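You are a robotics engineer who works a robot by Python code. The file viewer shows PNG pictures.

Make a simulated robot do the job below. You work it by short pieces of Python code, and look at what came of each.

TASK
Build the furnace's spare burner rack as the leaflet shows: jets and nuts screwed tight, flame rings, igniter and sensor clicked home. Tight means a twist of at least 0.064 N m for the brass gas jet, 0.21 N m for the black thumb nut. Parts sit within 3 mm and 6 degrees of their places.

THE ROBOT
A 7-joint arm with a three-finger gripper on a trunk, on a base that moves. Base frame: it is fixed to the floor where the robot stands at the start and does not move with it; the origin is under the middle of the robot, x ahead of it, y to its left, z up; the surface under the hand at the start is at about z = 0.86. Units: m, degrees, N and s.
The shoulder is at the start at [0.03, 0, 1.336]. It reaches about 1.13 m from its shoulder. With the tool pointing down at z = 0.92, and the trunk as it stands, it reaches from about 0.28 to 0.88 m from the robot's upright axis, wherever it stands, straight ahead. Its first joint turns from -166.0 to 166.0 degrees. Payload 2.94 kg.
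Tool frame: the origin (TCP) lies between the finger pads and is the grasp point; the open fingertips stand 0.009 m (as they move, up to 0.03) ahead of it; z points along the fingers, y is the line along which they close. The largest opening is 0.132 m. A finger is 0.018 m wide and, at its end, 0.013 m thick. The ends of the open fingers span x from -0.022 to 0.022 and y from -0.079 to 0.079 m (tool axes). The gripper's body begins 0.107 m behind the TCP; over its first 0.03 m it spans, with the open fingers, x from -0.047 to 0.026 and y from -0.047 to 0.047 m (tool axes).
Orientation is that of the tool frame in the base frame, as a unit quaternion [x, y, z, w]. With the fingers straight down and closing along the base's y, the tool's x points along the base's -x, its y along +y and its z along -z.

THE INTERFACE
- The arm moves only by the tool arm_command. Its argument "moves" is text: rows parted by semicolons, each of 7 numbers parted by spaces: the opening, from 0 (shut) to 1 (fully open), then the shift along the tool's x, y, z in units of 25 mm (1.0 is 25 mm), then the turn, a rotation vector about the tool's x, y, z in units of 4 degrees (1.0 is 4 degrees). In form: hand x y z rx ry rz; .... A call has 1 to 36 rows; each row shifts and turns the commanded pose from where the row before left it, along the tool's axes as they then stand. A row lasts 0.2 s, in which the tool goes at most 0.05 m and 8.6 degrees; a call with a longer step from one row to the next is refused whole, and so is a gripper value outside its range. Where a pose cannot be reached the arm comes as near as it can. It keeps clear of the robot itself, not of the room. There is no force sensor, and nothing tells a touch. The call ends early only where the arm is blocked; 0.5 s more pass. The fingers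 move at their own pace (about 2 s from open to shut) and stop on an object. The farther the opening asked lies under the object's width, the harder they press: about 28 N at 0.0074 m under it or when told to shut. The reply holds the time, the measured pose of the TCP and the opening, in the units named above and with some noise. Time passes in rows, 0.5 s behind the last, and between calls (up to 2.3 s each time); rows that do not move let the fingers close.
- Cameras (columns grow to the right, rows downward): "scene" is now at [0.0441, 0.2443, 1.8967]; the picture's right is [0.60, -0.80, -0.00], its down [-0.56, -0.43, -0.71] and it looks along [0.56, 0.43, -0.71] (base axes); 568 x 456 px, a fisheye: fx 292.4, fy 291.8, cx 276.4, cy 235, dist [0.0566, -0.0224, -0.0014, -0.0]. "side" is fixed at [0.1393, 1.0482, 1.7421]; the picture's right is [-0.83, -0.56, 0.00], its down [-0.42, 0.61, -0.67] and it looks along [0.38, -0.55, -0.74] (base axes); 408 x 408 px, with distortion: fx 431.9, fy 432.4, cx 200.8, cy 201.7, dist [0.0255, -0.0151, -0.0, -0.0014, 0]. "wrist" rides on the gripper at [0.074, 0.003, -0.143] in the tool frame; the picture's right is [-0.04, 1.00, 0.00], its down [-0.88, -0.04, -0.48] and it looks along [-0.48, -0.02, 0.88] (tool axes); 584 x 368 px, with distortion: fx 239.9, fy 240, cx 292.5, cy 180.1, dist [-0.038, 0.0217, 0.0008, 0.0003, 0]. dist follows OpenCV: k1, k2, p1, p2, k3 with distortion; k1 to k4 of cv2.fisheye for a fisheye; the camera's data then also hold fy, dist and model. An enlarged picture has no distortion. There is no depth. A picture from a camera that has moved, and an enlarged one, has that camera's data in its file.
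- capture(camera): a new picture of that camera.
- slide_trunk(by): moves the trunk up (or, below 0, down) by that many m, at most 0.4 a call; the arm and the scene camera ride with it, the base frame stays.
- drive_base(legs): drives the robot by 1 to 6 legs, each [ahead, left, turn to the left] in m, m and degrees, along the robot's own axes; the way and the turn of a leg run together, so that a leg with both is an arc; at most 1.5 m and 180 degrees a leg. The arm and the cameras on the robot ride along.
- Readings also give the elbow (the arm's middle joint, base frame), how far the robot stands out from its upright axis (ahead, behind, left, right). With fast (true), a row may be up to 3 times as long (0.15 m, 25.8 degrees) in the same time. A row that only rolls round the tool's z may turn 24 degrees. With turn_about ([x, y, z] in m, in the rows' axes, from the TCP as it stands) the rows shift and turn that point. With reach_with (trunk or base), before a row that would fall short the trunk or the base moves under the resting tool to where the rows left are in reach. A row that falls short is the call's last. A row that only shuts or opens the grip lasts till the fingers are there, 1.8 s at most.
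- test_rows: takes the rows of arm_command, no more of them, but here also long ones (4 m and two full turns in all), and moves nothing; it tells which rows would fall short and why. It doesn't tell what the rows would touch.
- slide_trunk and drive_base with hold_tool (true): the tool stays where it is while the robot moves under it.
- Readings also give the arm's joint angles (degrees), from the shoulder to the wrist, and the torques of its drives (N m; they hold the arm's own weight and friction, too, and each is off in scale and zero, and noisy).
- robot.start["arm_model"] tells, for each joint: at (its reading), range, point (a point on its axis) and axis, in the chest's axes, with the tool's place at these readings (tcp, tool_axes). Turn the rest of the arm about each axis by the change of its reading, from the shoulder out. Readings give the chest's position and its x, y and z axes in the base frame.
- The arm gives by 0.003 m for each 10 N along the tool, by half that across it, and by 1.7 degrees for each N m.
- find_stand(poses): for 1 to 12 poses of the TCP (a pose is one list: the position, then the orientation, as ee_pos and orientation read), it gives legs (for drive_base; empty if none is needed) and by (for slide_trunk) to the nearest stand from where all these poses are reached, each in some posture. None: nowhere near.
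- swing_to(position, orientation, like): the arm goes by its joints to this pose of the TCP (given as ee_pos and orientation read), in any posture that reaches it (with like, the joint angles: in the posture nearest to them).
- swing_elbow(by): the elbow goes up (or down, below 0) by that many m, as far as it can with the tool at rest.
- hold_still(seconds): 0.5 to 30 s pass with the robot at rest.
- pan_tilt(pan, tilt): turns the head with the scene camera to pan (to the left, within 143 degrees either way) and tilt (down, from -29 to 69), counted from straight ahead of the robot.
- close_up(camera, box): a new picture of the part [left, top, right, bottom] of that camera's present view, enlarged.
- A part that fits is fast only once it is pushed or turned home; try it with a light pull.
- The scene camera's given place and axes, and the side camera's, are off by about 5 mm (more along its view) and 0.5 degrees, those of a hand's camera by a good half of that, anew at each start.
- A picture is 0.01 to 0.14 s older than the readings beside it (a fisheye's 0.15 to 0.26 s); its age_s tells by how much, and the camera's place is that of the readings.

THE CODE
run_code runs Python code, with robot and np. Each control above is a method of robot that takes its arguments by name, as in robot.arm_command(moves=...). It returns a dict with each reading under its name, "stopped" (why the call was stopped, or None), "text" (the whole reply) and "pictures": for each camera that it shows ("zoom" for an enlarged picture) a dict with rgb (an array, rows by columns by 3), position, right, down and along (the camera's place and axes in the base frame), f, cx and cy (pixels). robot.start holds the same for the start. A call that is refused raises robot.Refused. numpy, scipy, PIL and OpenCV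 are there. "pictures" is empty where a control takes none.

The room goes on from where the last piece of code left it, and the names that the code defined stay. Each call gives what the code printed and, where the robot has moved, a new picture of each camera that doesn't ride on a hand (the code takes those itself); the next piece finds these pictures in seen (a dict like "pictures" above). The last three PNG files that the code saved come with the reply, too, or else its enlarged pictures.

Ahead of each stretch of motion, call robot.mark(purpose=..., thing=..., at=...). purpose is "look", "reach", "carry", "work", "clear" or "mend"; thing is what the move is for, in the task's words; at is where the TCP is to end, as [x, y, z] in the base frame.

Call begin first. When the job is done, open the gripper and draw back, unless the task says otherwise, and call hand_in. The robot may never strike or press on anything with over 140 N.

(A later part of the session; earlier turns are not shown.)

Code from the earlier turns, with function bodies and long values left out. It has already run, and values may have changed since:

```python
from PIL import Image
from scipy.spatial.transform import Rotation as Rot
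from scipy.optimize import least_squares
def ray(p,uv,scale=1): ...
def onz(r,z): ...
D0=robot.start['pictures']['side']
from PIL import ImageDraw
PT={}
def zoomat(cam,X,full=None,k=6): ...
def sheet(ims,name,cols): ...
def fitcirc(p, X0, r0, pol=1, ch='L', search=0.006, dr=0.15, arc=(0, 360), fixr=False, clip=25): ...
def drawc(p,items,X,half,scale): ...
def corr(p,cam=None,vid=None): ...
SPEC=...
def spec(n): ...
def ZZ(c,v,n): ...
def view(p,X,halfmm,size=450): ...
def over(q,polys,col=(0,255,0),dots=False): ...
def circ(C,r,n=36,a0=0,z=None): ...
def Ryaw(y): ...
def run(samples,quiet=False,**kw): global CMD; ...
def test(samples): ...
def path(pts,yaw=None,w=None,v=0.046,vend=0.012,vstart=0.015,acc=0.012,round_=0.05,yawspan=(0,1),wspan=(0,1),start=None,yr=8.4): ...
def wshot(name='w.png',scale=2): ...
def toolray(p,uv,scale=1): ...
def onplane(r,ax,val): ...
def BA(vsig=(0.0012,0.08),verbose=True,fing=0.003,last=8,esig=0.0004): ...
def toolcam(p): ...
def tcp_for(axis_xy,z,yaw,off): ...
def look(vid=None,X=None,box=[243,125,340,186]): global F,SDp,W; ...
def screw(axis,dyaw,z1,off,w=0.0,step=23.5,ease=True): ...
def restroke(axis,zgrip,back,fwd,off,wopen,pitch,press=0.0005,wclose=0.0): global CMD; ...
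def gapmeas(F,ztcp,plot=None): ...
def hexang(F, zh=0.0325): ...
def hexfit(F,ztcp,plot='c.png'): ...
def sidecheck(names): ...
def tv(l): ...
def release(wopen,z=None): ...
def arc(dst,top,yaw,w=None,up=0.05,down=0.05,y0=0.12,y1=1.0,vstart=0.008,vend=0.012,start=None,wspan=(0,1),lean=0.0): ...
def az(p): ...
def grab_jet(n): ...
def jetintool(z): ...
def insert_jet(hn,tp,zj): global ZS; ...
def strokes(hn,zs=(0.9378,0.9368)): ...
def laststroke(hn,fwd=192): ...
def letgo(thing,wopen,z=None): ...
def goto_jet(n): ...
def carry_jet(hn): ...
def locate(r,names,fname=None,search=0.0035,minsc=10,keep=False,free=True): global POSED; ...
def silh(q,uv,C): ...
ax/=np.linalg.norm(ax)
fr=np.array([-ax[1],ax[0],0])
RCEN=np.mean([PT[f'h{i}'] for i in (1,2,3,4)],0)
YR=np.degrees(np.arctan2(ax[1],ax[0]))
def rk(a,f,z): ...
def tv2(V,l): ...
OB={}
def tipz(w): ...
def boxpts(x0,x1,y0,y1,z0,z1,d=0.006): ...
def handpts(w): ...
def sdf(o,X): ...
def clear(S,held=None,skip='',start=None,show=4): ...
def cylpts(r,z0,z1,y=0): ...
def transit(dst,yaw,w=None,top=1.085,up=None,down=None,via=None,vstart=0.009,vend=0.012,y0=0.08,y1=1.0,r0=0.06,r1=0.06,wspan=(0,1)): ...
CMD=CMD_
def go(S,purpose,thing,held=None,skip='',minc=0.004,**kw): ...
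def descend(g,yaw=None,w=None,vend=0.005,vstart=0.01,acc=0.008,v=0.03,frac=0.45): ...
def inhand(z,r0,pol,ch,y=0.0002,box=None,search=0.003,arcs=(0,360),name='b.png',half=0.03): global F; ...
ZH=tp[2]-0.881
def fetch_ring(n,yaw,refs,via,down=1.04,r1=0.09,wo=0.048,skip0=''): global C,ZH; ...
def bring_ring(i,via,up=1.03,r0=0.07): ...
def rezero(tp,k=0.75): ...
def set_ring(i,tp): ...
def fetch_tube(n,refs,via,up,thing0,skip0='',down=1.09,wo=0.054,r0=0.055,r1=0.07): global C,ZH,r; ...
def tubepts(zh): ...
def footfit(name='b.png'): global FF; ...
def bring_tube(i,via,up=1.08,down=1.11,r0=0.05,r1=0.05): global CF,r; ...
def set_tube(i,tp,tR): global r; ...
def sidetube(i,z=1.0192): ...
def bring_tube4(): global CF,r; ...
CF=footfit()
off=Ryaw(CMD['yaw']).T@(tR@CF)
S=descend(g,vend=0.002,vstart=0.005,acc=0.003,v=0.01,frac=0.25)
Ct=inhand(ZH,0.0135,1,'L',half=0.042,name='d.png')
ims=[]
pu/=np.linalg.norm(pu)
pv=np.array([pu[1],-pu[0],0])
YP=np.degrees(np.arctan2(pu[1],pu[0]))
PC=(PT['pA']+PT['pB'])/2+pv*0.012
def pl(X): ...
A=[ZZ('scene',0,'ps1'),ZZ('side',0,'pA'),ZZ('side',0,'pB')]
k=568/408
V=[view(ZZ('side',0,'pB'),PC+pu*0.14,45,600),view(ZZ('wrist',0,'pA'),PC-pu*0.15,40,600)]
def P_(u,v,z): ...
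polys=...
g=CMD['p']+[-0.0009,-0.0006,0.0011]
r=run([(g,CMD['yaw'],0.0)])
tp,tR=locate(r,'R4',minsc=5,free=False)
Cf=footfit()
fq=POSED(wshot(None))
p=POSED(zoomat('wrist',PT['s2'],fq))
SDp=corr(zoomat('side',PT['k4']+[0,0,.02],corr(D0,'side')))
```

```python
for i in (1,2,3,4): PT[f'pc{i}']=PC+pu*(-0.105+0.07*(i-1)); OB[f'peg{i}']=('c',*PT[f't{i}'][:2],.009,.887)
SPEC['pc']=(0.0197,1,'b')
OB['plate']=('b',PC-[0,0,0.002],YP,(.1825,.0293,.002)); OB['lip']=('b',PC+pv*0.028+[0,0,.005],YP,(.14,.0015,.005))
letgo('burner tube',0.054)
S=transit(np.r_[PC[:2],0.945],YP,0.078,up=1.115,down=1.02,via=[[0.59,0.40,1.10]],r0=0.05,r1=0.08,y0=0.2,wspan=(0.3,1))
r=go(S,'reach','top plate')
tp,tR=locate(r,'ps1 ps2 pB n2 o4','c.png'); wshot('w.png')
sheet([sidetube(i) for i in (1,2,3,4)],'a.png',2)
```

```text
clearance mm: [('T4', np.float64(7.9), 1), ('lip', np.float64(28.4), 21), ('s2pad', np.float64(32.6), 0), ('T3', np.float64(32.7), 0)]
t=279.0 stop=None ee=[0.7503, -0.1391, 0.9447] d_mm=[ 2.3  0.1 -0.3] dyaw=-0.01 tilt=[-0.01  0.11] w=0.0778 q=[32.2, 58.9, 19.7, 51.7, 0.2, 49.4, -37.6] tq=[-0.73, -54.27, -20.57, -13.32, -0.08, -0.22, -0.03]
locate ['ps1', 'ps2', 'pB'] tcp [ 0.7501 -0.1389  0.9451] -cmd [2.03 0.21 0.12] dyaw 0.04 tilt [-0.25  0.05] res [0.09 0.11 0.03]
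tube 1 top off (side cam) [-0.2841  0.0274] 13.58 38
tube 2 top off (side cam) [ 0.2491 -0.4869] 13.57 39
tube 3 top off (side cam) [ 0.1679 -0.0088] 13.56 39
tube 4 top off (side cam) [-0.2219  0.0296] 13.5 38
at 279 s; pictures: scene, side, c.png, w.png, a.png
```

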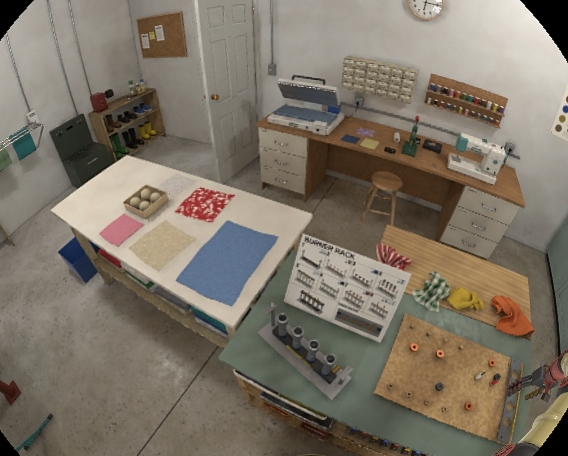

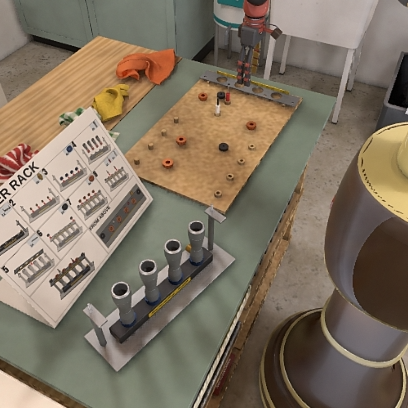

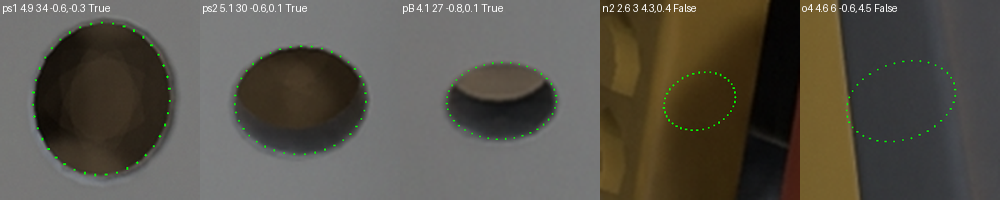

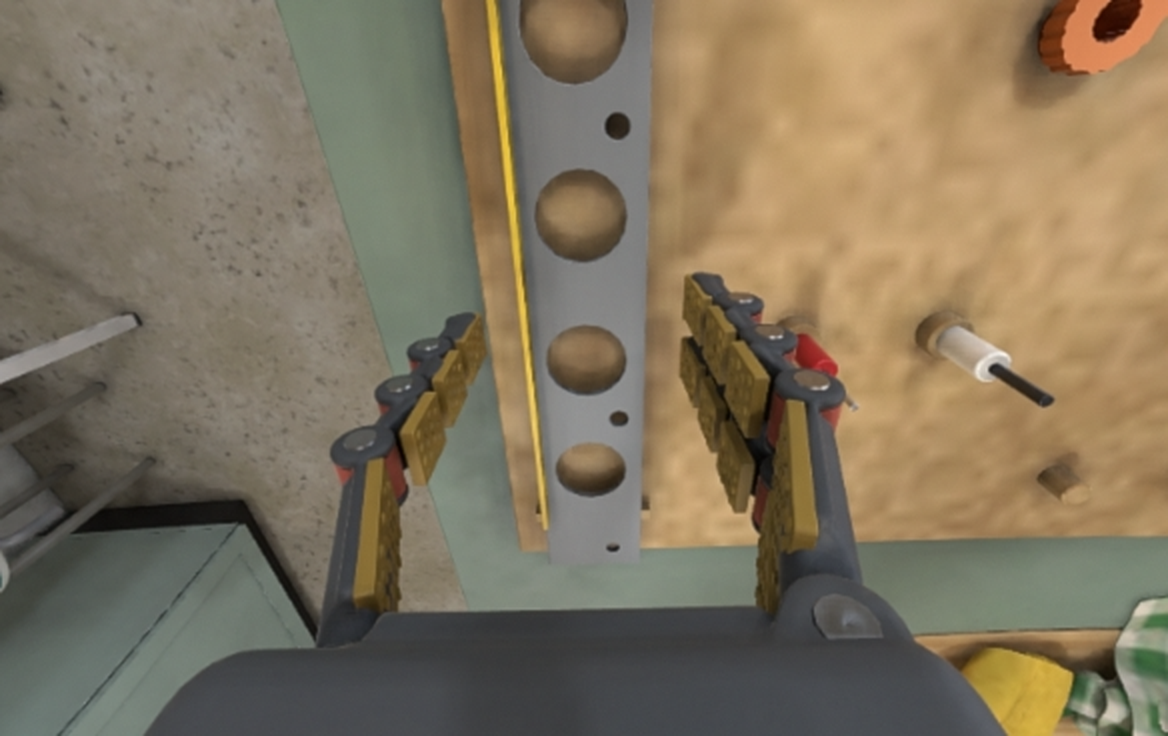

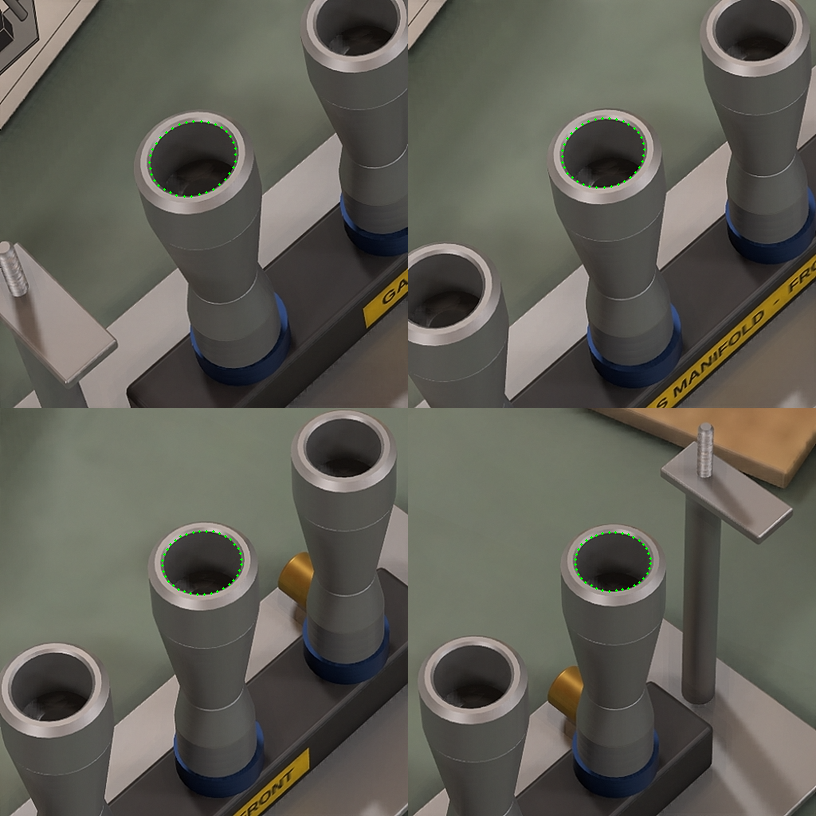

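```python
rezero(tp,k=0.9)
g=np.r_[PC[:2],0.9025]
r=go(descend(g)+[(g,YP,0.0)],'reach','top plate',skip='plate lip',minc=0.003,held=(0.058,np.zeros((0,3))))
tp,tR=locate(r,'o3 n2 o4 o2 n1','c.png'); wshot('w.png')
PL={'pA':(-.168,-.012),'pB':(.168,-.012),'ps1':(-.07,-.016),'ps2':(.07,-.016),'pc1':(-.105,0),'pc2':(-.035,0),'pc3':(.035,0),'pc4':(.105,0)}
def platefit(x0,name='b.png',names=('ps1','pc2','pc3','ps2','pc4','pB'),search=0.002):
    """plate pose in the tool frame: centre of its top face, and turn from the nominal (u=-x, v=-y)"""
    fq=toolcam(wshot(None)); ob=[];ims=[]
    def X(x,n): return x[:3]+Rot.from_rotvec(x[3:]).apply([-PL[n][0],-PL[n][1],0])
    for n in names:
        p=zoomat('wrist',X(x0,n),fq,k=6 if n[1]!='c' else 4)
        if p is None: continue
        p=toolcam(p); r0,pol,ch=spec(n)
        best=max((fitcirc(p,X(x0,n),r0,po,c_,search=search,dr=0.02) for po,c_ in[(1,'b'),(-1,'b')]),key=lambda b:b[2]); Cc,rr,sc=best
        half=int(r0*1.4*p['f']/np.linalg.norm(Cc-p['position'])); im=drawc(p,[(Cc,rr)],Cc,half,max(1,int(200/half))).resize((300,300),Image.LANCZOS); ImageDraw.Draw(im).text((2,2),f'{n} {rr*1e3:.2f} {sc:.0f}',fill=(255,255,0)); ims.append(im)
        if sc>6 and abs(rr/r0-1)<0.05: ob.append((n,p['position'],(Cc-p['position'])/np.linalg.norm(Cc-p['position'])))
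    sheet(ims,name,3)
    f=lambda x:np.concatenate([np.cross(X(x,n)-o,d)/0.0001 for n,o,d in ob]+[(x[2:3]-x0[2])/0.0006,(x[3:5]-x0[3:5])/np.radians(0.6)])
    s=least_squares(f,x0,x_scale=1e-3,loss='soft_l1',f_scale=2)
    print('plate in hand mm',(s.x[:3]*1e3).round(2),'deg',np.degrees(s.x[3:]).round(2),[o[0] for o in ob],(np.linalg.norm(s.fun[:-3].reshape(-1,3),axis=1)*.1).round(2)); return s.x
XP=platefit(np.array([0,0,tp[2]-0.881,0,0,0]))
```

```text
clearance mm: [('n2', np.float64(34.9), 3), ('sehold', np.float64(37.5), 3), ('se', np.float64(38.4), 2), ('sepin', np.float64(42.8), 0)]
t=281.6 stop=None ee=[0.7507, -0.1391, 0.9026] d_mm=[2.7 0.1 0.1] dyaw=-0.01 tilt=[-0.11 -0.01] w=0.0575 q=[32.2, 63.3, 19.7, 49.1, 0.1, 47.8, -37.5] tq=[-0.47, -54.52, -20.53, -13.7, 0.04, -0.38, -0.17]
locate ['o4'] tcp [ 0.7497 -0.1398  0.9018] -cmd [ 1.7  -0.66 -0.66] dyaw 0.15 tilt [-0.25  0.05] res [0.02]
plate in hand mm [ 0.37 -0.24 21.  ] deg [ 0.05 -0.2   0.1 ] ['ps1', 'pc2', 'pc3', 'ps2', 'pc4'] [0.03 0.02 0.06 0.06 0.03]
at 282 s; pictures: scene, side, c.png, w.png, b.png
```

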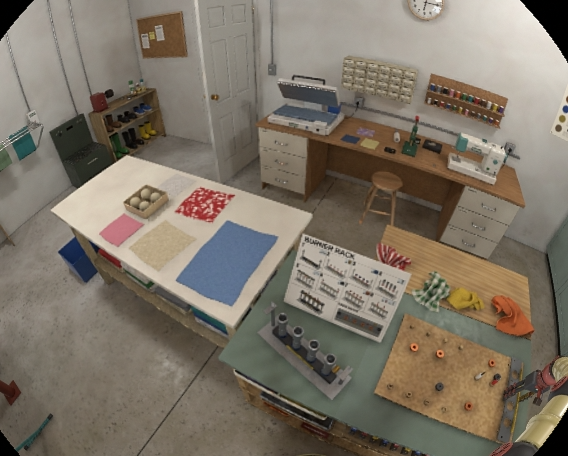

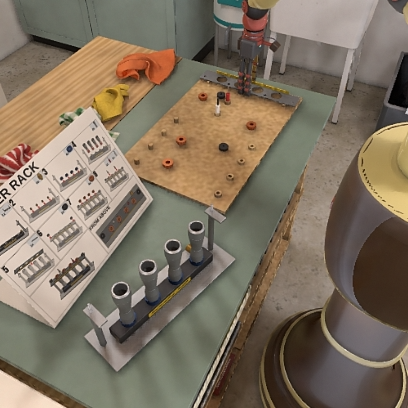

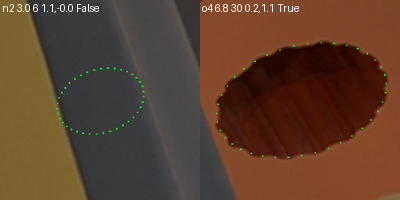

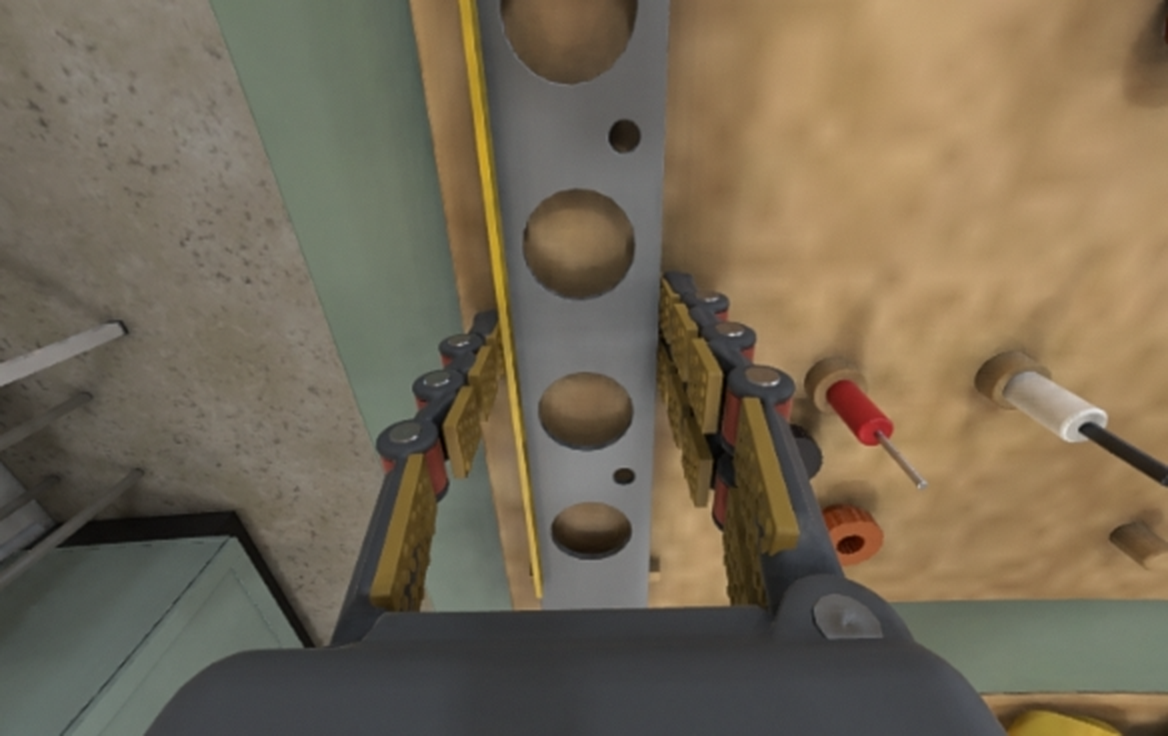

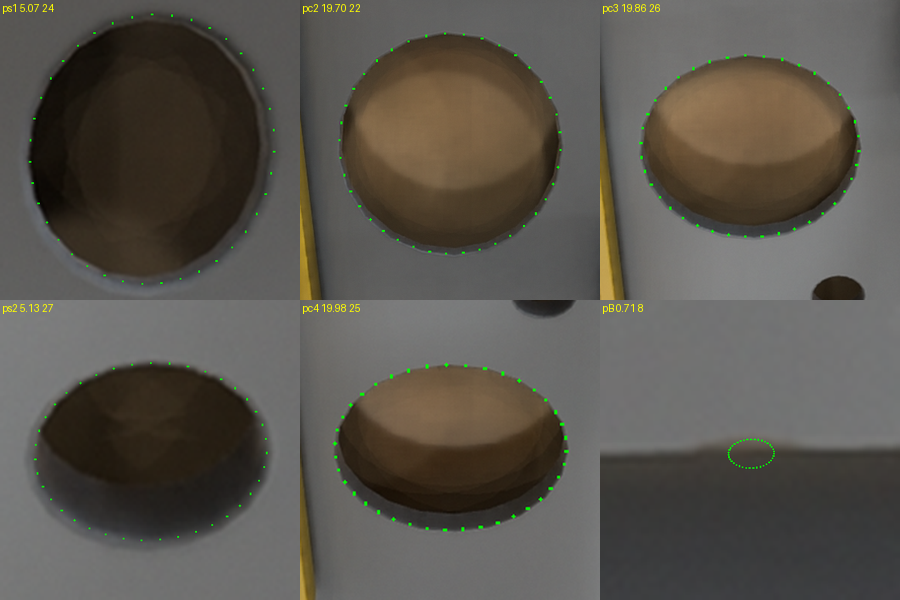

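```python
for i,o in zip((1,2,3,4),[(-.3,.3),(.2,-.25),(.05,.3),(-.15,.4)]): PT[f'T{i}']=np.r_[PT[f'h{i}'][:2]+np.array(o)*1e-3,1.0192]
del OB['plate'],OB['lip']
PLATE=(0.058,boxpts(-.183,.183,-.0295,.0295,XP[2],XP[2]+0.004,0.01))
YPL=YR-180
hov=tcp_for(RCEN,1.042+XP[2]+0.004,YPL,XP)
S=transit(hov,YPL,0.0,up=1.04,down=1.125,via=[[0.60,0.25,1.13]],r0=0.08,r1=0.05,y0=0.18,y1=0.88,vstart=0.006,vend=0.006)
print(len(S),test(S)); print(np.array([np.r_[s_[0],s_[1]] for s_ in S]))
clear(S,PLATE,show=8)
```

```text
26 every row is in reach
[[  0.748   -0.1392   0.9139   5.4021]
 [  0.748   -0.1392   0.9364   5.4021]
 [  0.7479  -0.1388   0.97     5.4021]
 [  0.744   -0.1286   1.0114   5.4021]
 [  0.7333  -0.1004   1.043    3.5698]
 [  0.7185  -0.0616   1.0579  -2.1562]
 [  0.7031  -0.0211   1.0673  -7.8823]
 [  0.6877   0.0194   1.0767 -13.6083]
 [  0.6723   0.0599   1.086  -19.3344]
 [  0.6569   0.1004   1.0954 -25.0604]
 [  0.6415   0.1409   1.1048 -30.7865]
 [  0.6262   0.1815   1.1138 -36.5125]
 [  0.6119   0.2229   1.1209 -42.2385]
 [  0.5985   0.2649   1.1257 -47.9646]
 [  0.5863   0.3074   1.1284 -53.6906]
 [  0.5751   0.3503   1.1288 -59.4167]
 [  0.5644   0.3933   1.1283 -65.1427]
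 [  0.5537   0.4363   1.1278 -70.8688]
 [  0.5431   0.4793   1.1273 -76.5948]
 [  0.5324   0.5223   1.1268 -82.3208]
 [  0.5217   0.5654   1.1263 -88.0469]
 [  0.511    0.6084   1.1258 -93.7729]
 [  0.5007   0.6499   1.1222 -98.8119]
 [  0.4949   0.6733   1.1003 -98.8119]
 [  0.4939   0.6775   1.0784 -98.8119]
 [  0.4938   0.6776   1.067  -98.8119]]
clearance mm: [('s1', np.float64(12.8), 25), ('s2', np.float64(12.9), 25), ('T3', np.float64(21.6), 25), ('T2', np.float64(21.7), 25), ('T4', np.float64(22.0), 25), ('T1', np.float64(22.0), 25), ('s1pad', np.float64(38.0), 25), ('s2pad', np.float64(38.0), 25)]
at 282 s; pictures: scene, side
```

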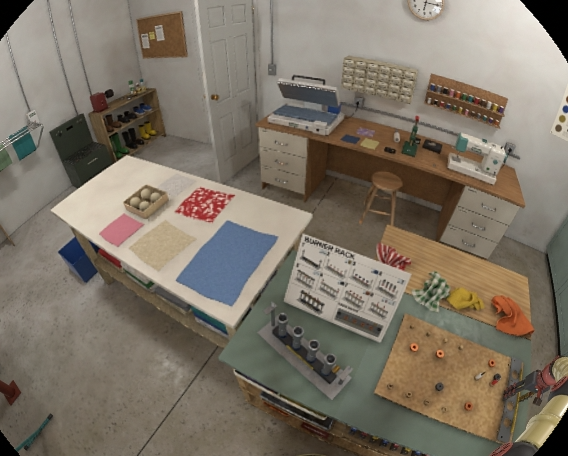

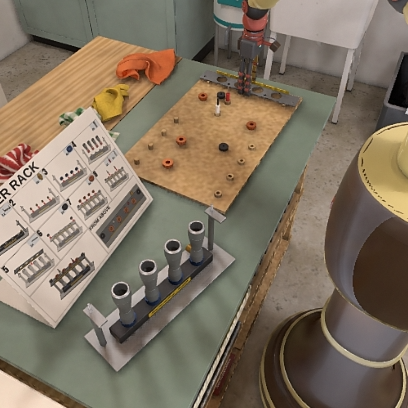

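```python
hov=tcp_for(RCEN,1.049+XP[2]+0.004,YPL,XP)
S=transit(hov,YPL,0.0,up=1.04,down=1.13,via=[[0.60,0.25,1.13]],r0=0.08,r1=0.045,y0=0.18,y1=0.88,vstart=0.006,vend=0.005)
r=go(S,'carry','top plate',PLATE)
wshot('w.png')
XP2=platefit(XP)
sheet([Image.fromarray(corr(zoomat('side',PT[n]+[0,0,.01],corr(D0,'side')))['rgb']).resize((612,612),Image.LANCZOS) for n in ['s1','s2']],'a.png',2)
```

```text
clearance mm: [('s1', np.float64(19.5), 25), ('s2', np.float64(19.6), 25), ('T3', np.float64(27.5), 25), ('T2', np.float64(27.6), 25)]
t=287.3 stop=None ee=[0.494, 0.6785, 1.0747] d_mm=[0.2 0.9 0.7] dyaw=-0.11 tilt=[ 0.16 -0.01] w=0.0575 q=[-46.1, 21.0, 30.6, 91.3, -0.2, 36.7, 145.3] tq=[-1.69, -39.82, -16.84, -13.16, -0.21, -0.26, 0.08]
plate in hand mm [ 0.35 -0.4  21.36] deg [-0.12 -0.34  0.08] ['ps1', 'pc2', 'pc3', 'ps2', 'pc4'] [0.14 0.42 0.12 0.08 0.14]
at 287 s; pictures: scene, side, w.png, b.png, a.png
```

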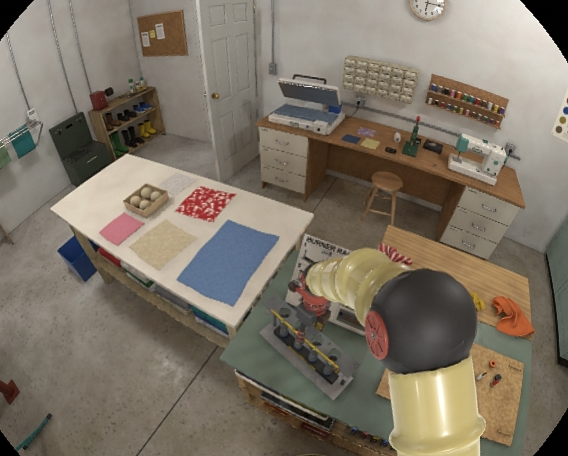

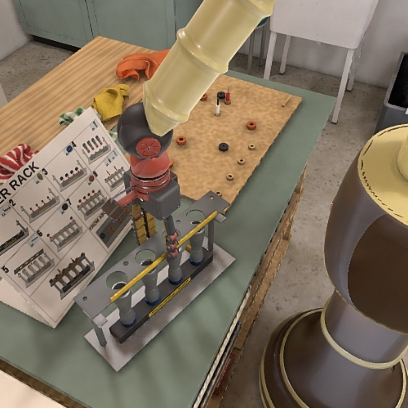

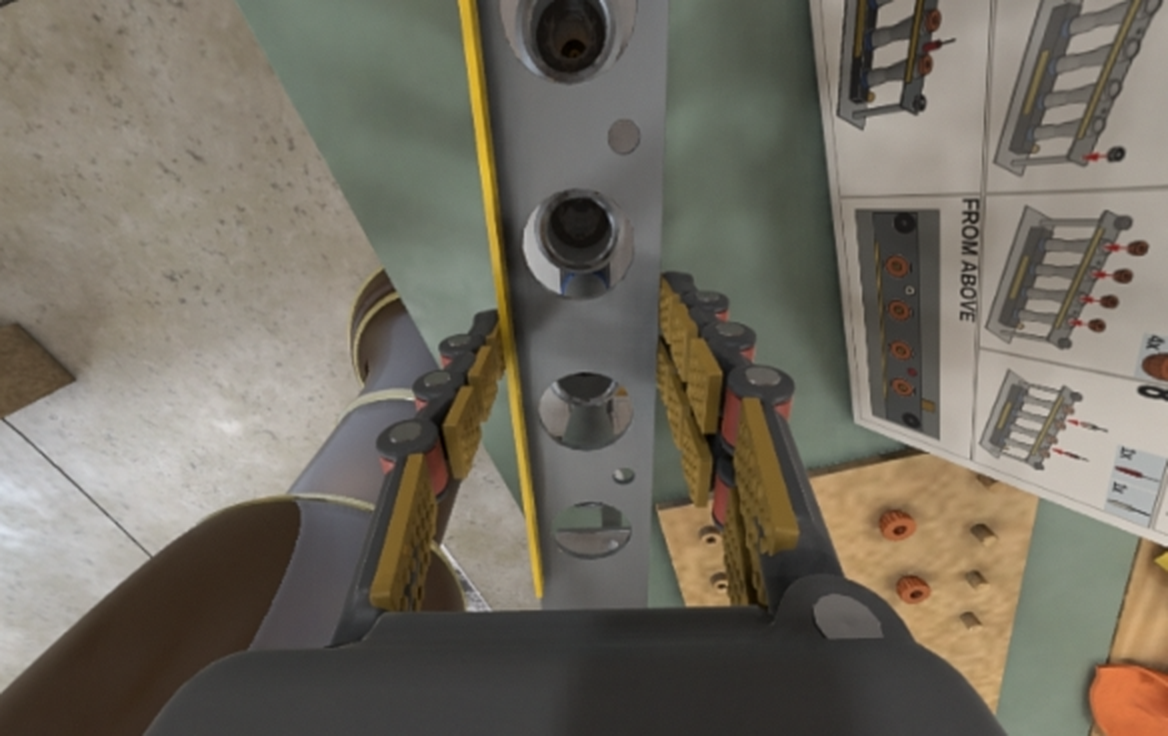

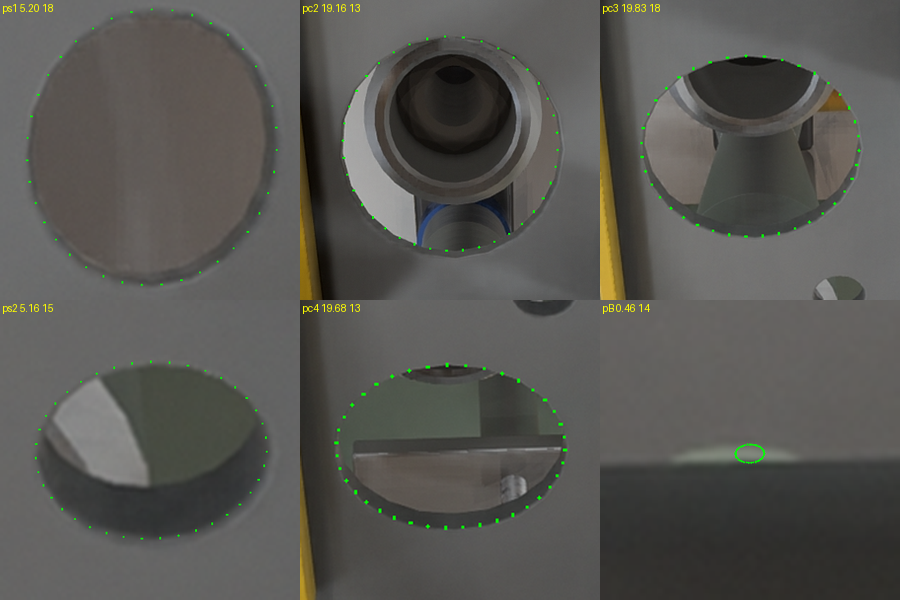

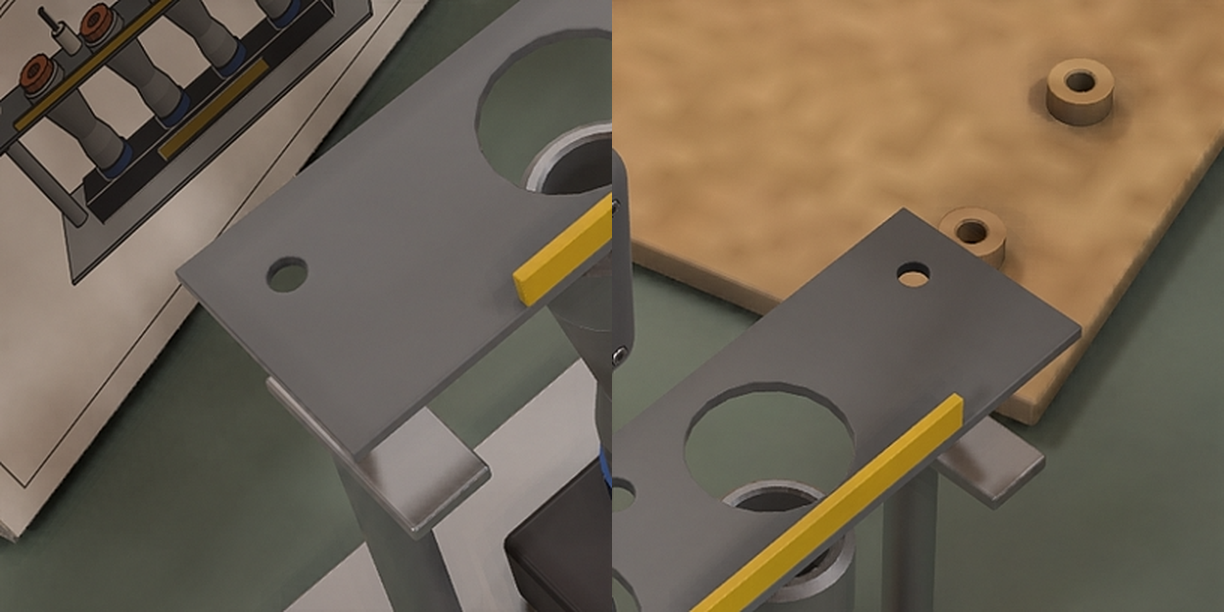

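```python
tp,tR=locate(r,'T1 T2 k1 o1 o2','c.png',minsc=8)
def platepts(tp,tR,x=None):
    x=XP if x is None else x
    return {n:tp+tR@(x[:3]+Rot.from_rotvec(x[3:]).apply([-u,-v,0])) for n,(u,v) in PL.items()}
def rel(X,Y): d=X-Y; return (np.array([d@ax,d@fr,d[2]])*1000).round(2)
PW=platepts(tp,tR)
for a_,b_ in [('pA','s1'),('pB','s2'),('pc1','T1'),('pc2','T2'),('pc3','T3'),('pc4','T4')]: print(a_,'along, front, up:',rel(PW[a_],PT[b_]))
ims=[]
for a_,b_ in [('pA','s1'),('pB','s2')]:
    p=corr(zoomat('side',PW[a_],corr(D0,'side'))); Cc,rr,sc=max((fitcirc(p,PW[a_],0.0039,po,c_,search=0.002,dr=0.03) for po,c_ in[(1,'b'),(1,'r')]),key=lambda b:b[2]); print('side',a_,rel(Cc,PT[b_]),rr,sc); ims.append(drawc(p,[(Cc,rr)],Cc,40,5))
sheet(ims,'a.png',2)
```

```text
locate ['T1', 'T2', 'k1', 'o1', 'o2'] tcp [0.4945 0.6793 1.0741] -cmd [0.66 1.72 0.1 ] dyaw -0.06 tilt [0.18 0.08] res [0.04 0.06 0.05 0.1  0.07]
pA along, front, up: [ 1.8  -0.92 23.16]
pB along, front, up: [ 1.8   0.02 23.69]
pc1 along, front, up: [ 1.57 -1.06 33.74]
pc2 along, front, up: [ 2.05 -0.35 33.85]
pc3 along, front, up: [ 1.55 -0.37 33.96]
pc4 along, front, up: [ 1.47 -0.34 34.07]
side pA [ 1.45 -0.68 23.16] 0.00404507966191695 26.05421074507062
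side pB [ 0.8  -0.71 23.69] 0.003679598375914073 14.764889580024484
at 287 s; pictures: c.png, a.png
```

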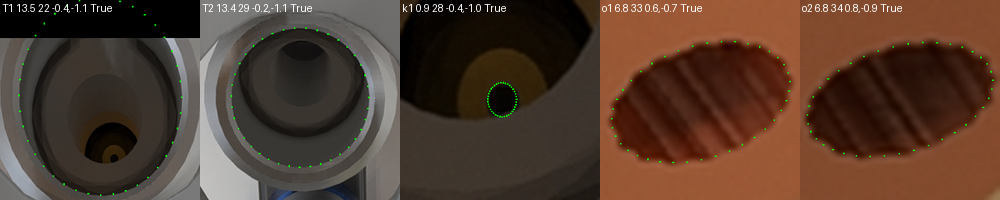

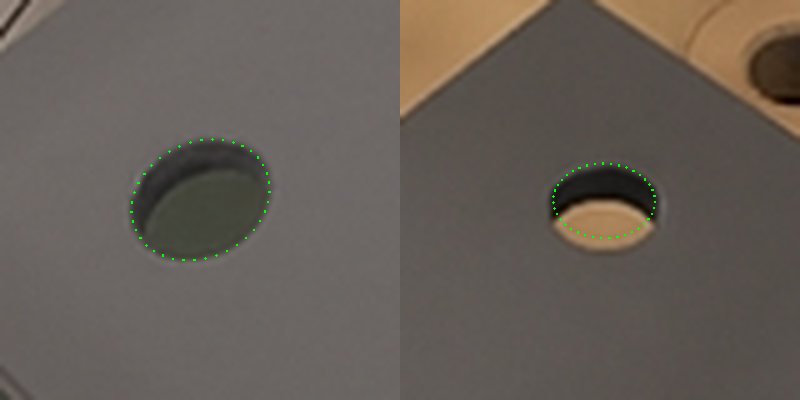

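```python
zb=np.mean([PW['pA'][2],PW['pB'][2]])-0.004
g=CMD['p']-ax*0.0016+fr*0.00045+[0,0,1.0262-zb]
S=descend(g,yaw=CMD['yaw']+0.12,vend=0.002,vstart=0.004,acc=0.002,v=0.008,frac=0.35)
robot.mark(purpose='carry',thing='top plate',at=g.tolist())
r=run(S)
tp,tR=locate(r,'T1 T2 T3 k1 o1 o2',minsc=8); PW=platepts(tp,tR)
for a_,b_ in [('pA','s1'),('pB','s2'),('pc1','T1'),('pc2','T2'),('pc3','T3'),('pc4','T4')]: print(a_,'along, front, up:',rel(PW[a_],PT[b_]))
def studviews(name='a.png',z=None):
    sheet([Image.fromarray(view(corr(zoomat('side',PT[n],corr(D0,'side'))),PT[n] if z is None else np.r_[PT[n][:2],z],25,600)['rgb']) for n in ['s1','s2']],name,2)
studviews(); wshot('w.png')
```

```text
t=289.2 stop=None ee=[0.4924, 0.6763, 1.0508] d_mm=[-0.8  0.2 -0.3] dyaw=-0.07 tilt=[ 0.16 -0.01] w=0.0575 q=[-46.0, 22.5, 31.7, 91.1, -0.1, 34.2, 145.0] tq=[-0.13, -39.83, -18.12, -12.07, -0.24, 0.13, 0.06]
locate ['T1', 'T2', 'T3', 'k1', 'o1', 'o2'] tcp [0.4936 0.6766 1.0502] -cmd [ 0.41  0.58 -0.87] dyaw 0.07 tilt [-0.41 -0.34] res [0.49 0.13 0.16 2.21 0.34 0.19]
pA along, front, up: [-1.1   0.56 -2.32]
pB along, front, up: [-1.08 -0.02  1.16]
pc1 along, front, up: [-1.38  0.13  8.91]
pc2 along, front, up: [-0.9   0.53  9.64]
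pc3 along, front, up: [-1.4   0.19 10.36]
pc4 along, front, up: [-1.47 -0.09 11.09]
at 289 s; pictures: scene, side, a.png, w.png
```

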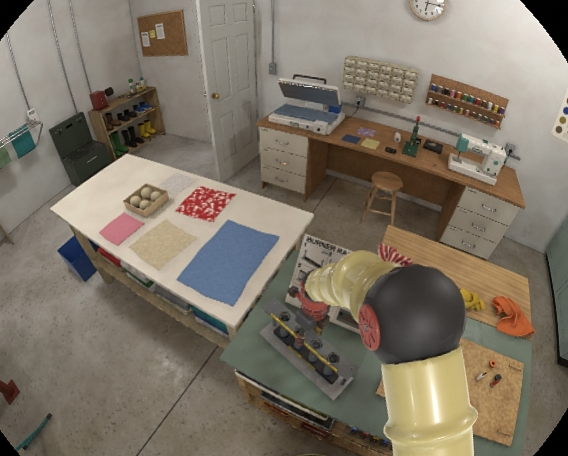

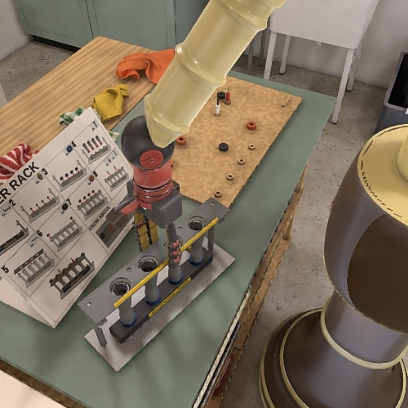

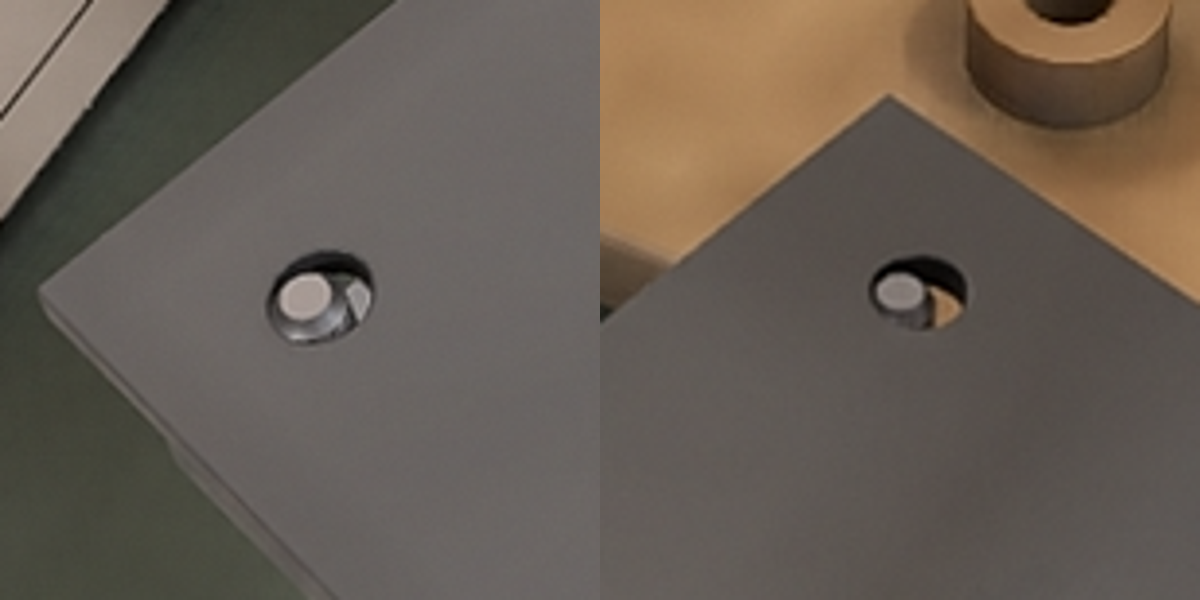

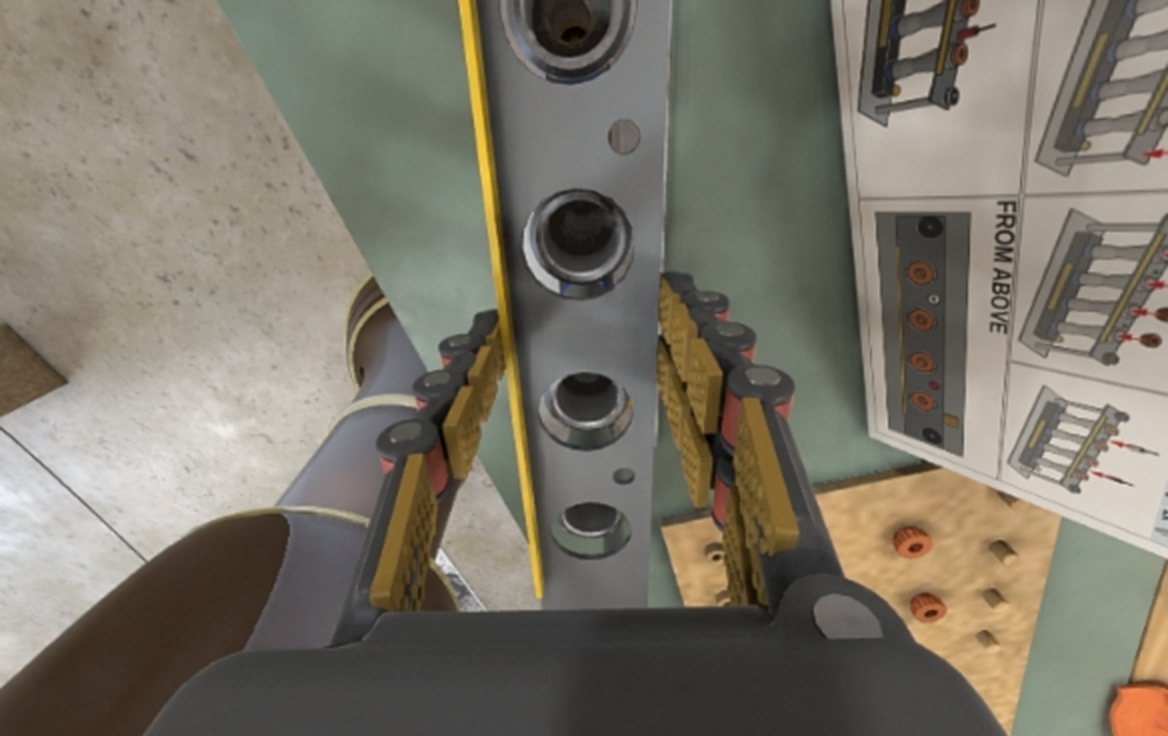

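```python
tp,tR=locate(r,'T2 T3 o1 o2',minsc=8); PW=platepts(tp,tR)
for a_,b_ in [('pA','s1'),('pB','s2')]: print(a_,'along, front, up:',rel(PW[a_],PT[b_]))
zb=np.mean([PW['pA'][2],PW['pB'][2]])-0.004
g=CMD['p']+ax*0.0007-fr*0.0005+[0,0,1.0035-0.0012-zb]
S=descend(g,vend=0.002,vstart=0.002,acc=0.0012,v=0.005,frac=0.15); print(len(S))
robot.mark(purpose='carry',thing='top plate',at=g.tolist())
r=run(S)
tp,tR=locate(r,'T2 T3 T4 o1 o2','c.png',minsc=8,free=False); PW=platepts(tp,tR)
for a_,b_ in [('pA','s1'),('pB','s2'),('pc1','T1'),('pc2','T2'),('pc3','T3'),('pc4','T4')]: print(a_,'along, front, up:',rel(PW[a_],PT[b_]))
studviews(z=1.01); wshot('w.png')
```

```text
locate ['T2', 'T3', 'o1', 'o2'] tcp [0.4933 0.6765 1.0505] -cmd [ 0.16  0.49 -0.61] dyaw -0.10 tilt [0.09 0.02] res [0.03 0.05 0.14 0.08]
pA along, front, up: [-1.1   0.12 -0.73]
pB along, front, up: [-1.1   0.56  0.26]
7
t=290.9 stop=None ee=[0.4946, 0.6768, 1.0304] d_mm=[0.8 0.1 2.5] dyaw=-0.07 tilt=[0.25 0.06] w=0.0575 q=[-45.9, 25.3, 30.9, 91.4, -0.1, 31.9, 144.9] tq=[-0.47, -38.05, -15.94, -9.99, -0.02, -0.14, 0.01]
locate ['T2', 'T3', 'T4', 'o1', 'o2'] tcp [0.494  0.6763 1.0282] -cmd [ 0.26 -0.35  0.25] dyaw -0.08 tilt [0.19 0.1 ] res [0.16 0.11 0.22 0.14 0.06]
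pA along, front, up: [ -1.17  -0.6  -22.71]
pB along, front, up: [ -1.17  -0.25 -22.32]
pc1 along, front, up: [ -1.43  -0.85 -12.17]
pc2 along, front, up: [ -0.95  -0.26 -12.08]
pc3 along, front, up: [ -1.45  -0.41 -12.  ]
pc4 along, front, up: [ -1.53  -0.5  -11.92]
at 291 s; pictures: scene, side, c.png, a.png, w.png
```

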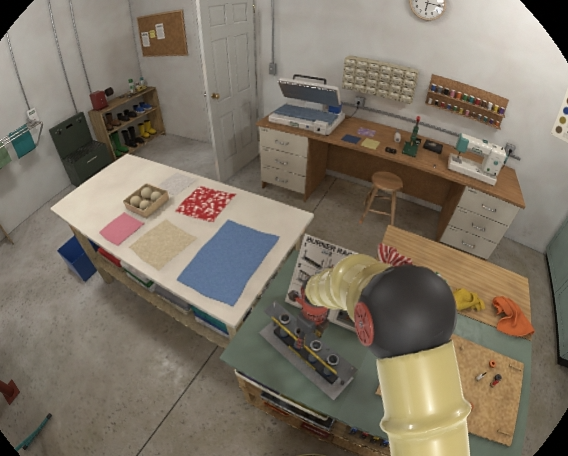

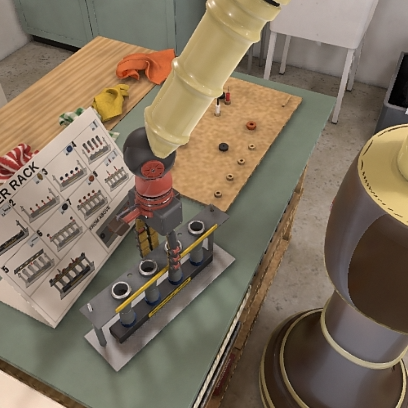

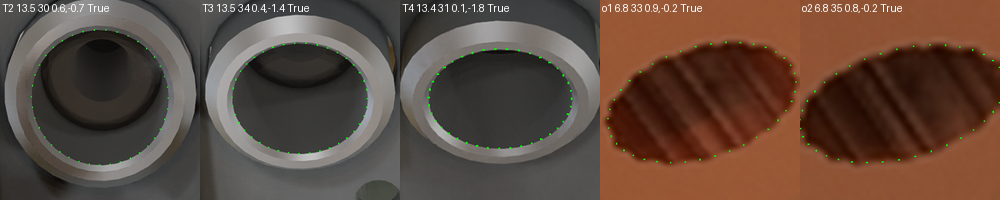

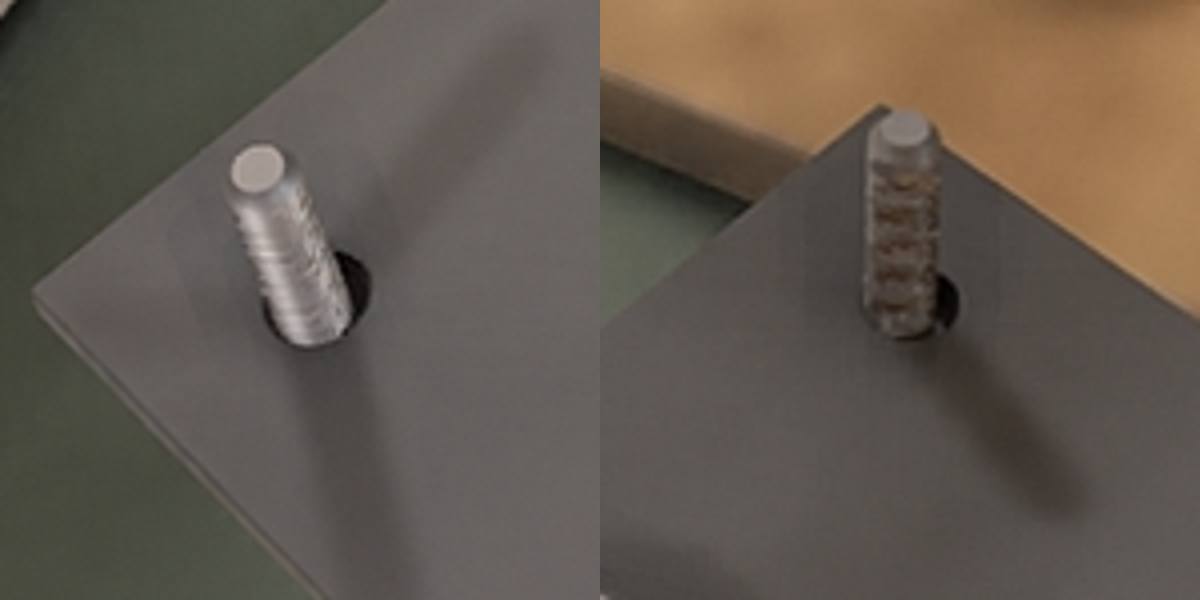

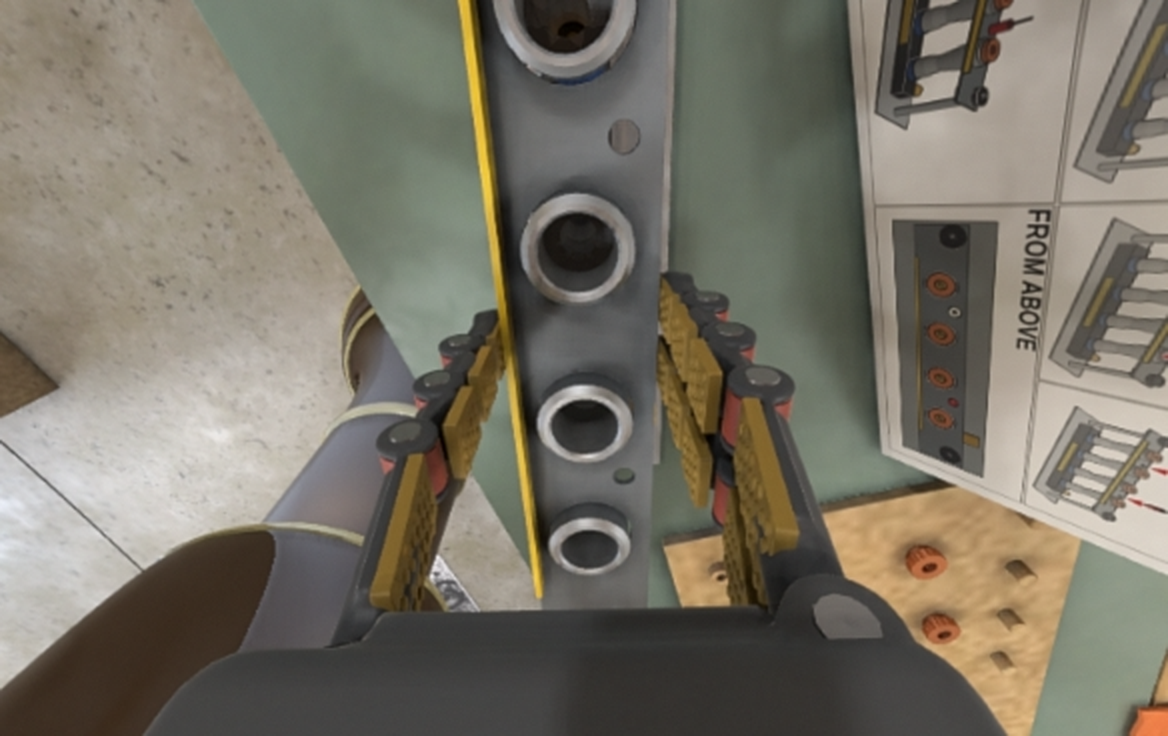

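```python
g=CMD['p']+ax*0.0011+fr*0.0003+[0,0,0.0004]
robot.mark(purpose='clear',thing='top plate',at=g.tolist())
r=run([(g,CMD['yaw'],0.0),(g,CMD['yaw'],0.0),(g,CMD['yaw'],0.072)])
OB['plate']=('b',np.r_[RCEN[:2],1.005],YR,(.1825,.0293,.002)); OB['lip']=('b',rk(0,0.028,1.012),YR,(.14,.0015,.005))
for s_ in ('s1','s2'): OB.pop(s_+'pad',None)
def transit(dst,yaw,w=None,top=1.085,up=None,down=None,via=None,vstart=0.009,vend=0.012,y0=0.08,y1=1.0,r0=0.06,r1=0.06,wspan=(0,1),yr=8.4):
    a=np.array(CMD['p']); dst=np.array(dst,float)
    pts=[np.r_[a[:2],up or top]]+([np.array(v,float) for v in via] if via else [])+[np.r_[dst[:2],down or top],dst]
    rr=[r0]+[0.1]*(len(via) if via else 0)+[r1]
    return path(pts,yaw=yaw,w=w,vstart=vstart,vend=vend,round_=rr,yawspan=(y0,y1),wspan=wspan,yr=yr)
NT=np.array([0,0.00027,0])
S=transit(tcp_for(PT['n2'],0.945,-25,NT),-25,0.042,up=1.115,down=1.05,via=[[0.60,0.42,1.11]],r0=0.05,r1=0.07,y0=0.15,y1=0.88,wspan=(0.3,1),vend=0.008)
r=go(S,'reach','black thumb nut')
tp,tR=locate(r,'n2 o4 o3 n1 o2','c.png'); wshot('w.png')
sheet([sidetube(i) for i in (1,2,3,4)],'a.png',2)
```

```text
t=292.2 stop=None ee=[0.4923, 0.6779, 1.0288] d_mm=[-1.3  0.1  0.5] dyaw=-0.07 tilt=[-0.1  -0.24] w=0.0723 q=[-46.0, 25.8, 30.8, 90.9, 0.0, 32.6, 144.9] tq=[-0.5, -38.03, -17.7, -11.24, -0.11, -0.18, -0.02]
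clearance mm: [('lip', np.float64(6.5), 0), ('plate', np.float64(6.6), 0), ('T2', np.float64(19.3), 0), ('T3', np.float64(19.3), 0)]
t=297.7 stop=None ee=[0.8039, -0.0447, 0.9439] d_mm=[ 0.4  1.8 -1.1] dyaw=-0.07 tilt=[-0.09  0.14] w=0.0424 q=[24.1, 60.0, 18.0, 52.2, 0.0, 49.6, 1.0] tq=[-1.13, -55.11, -20.63, -13.73, -0.05, -0.23, 0.12]
locate ['n2'] tcp [ 0.8028 -0.0457  0.9438] -cmd [-0.7   0.8  -1.15] dyaw -0.00 tilt [-0.25 -0.02] res [0.02]
tube 1 top off (side cam) [-0.2912  0.0198] 13.58 39
tube 2 top off (side cam) [ 0.2504 -0.498 ] 13.57 39
tube 3 top off (side cam) [ 0.1384 -0.0359] 13.56 39
tube 4 top off (side cam) [-0.2424 -0.0032] 13.5 38
at 298 s; pictures: scene, side, c.png, w.png, a.png
```

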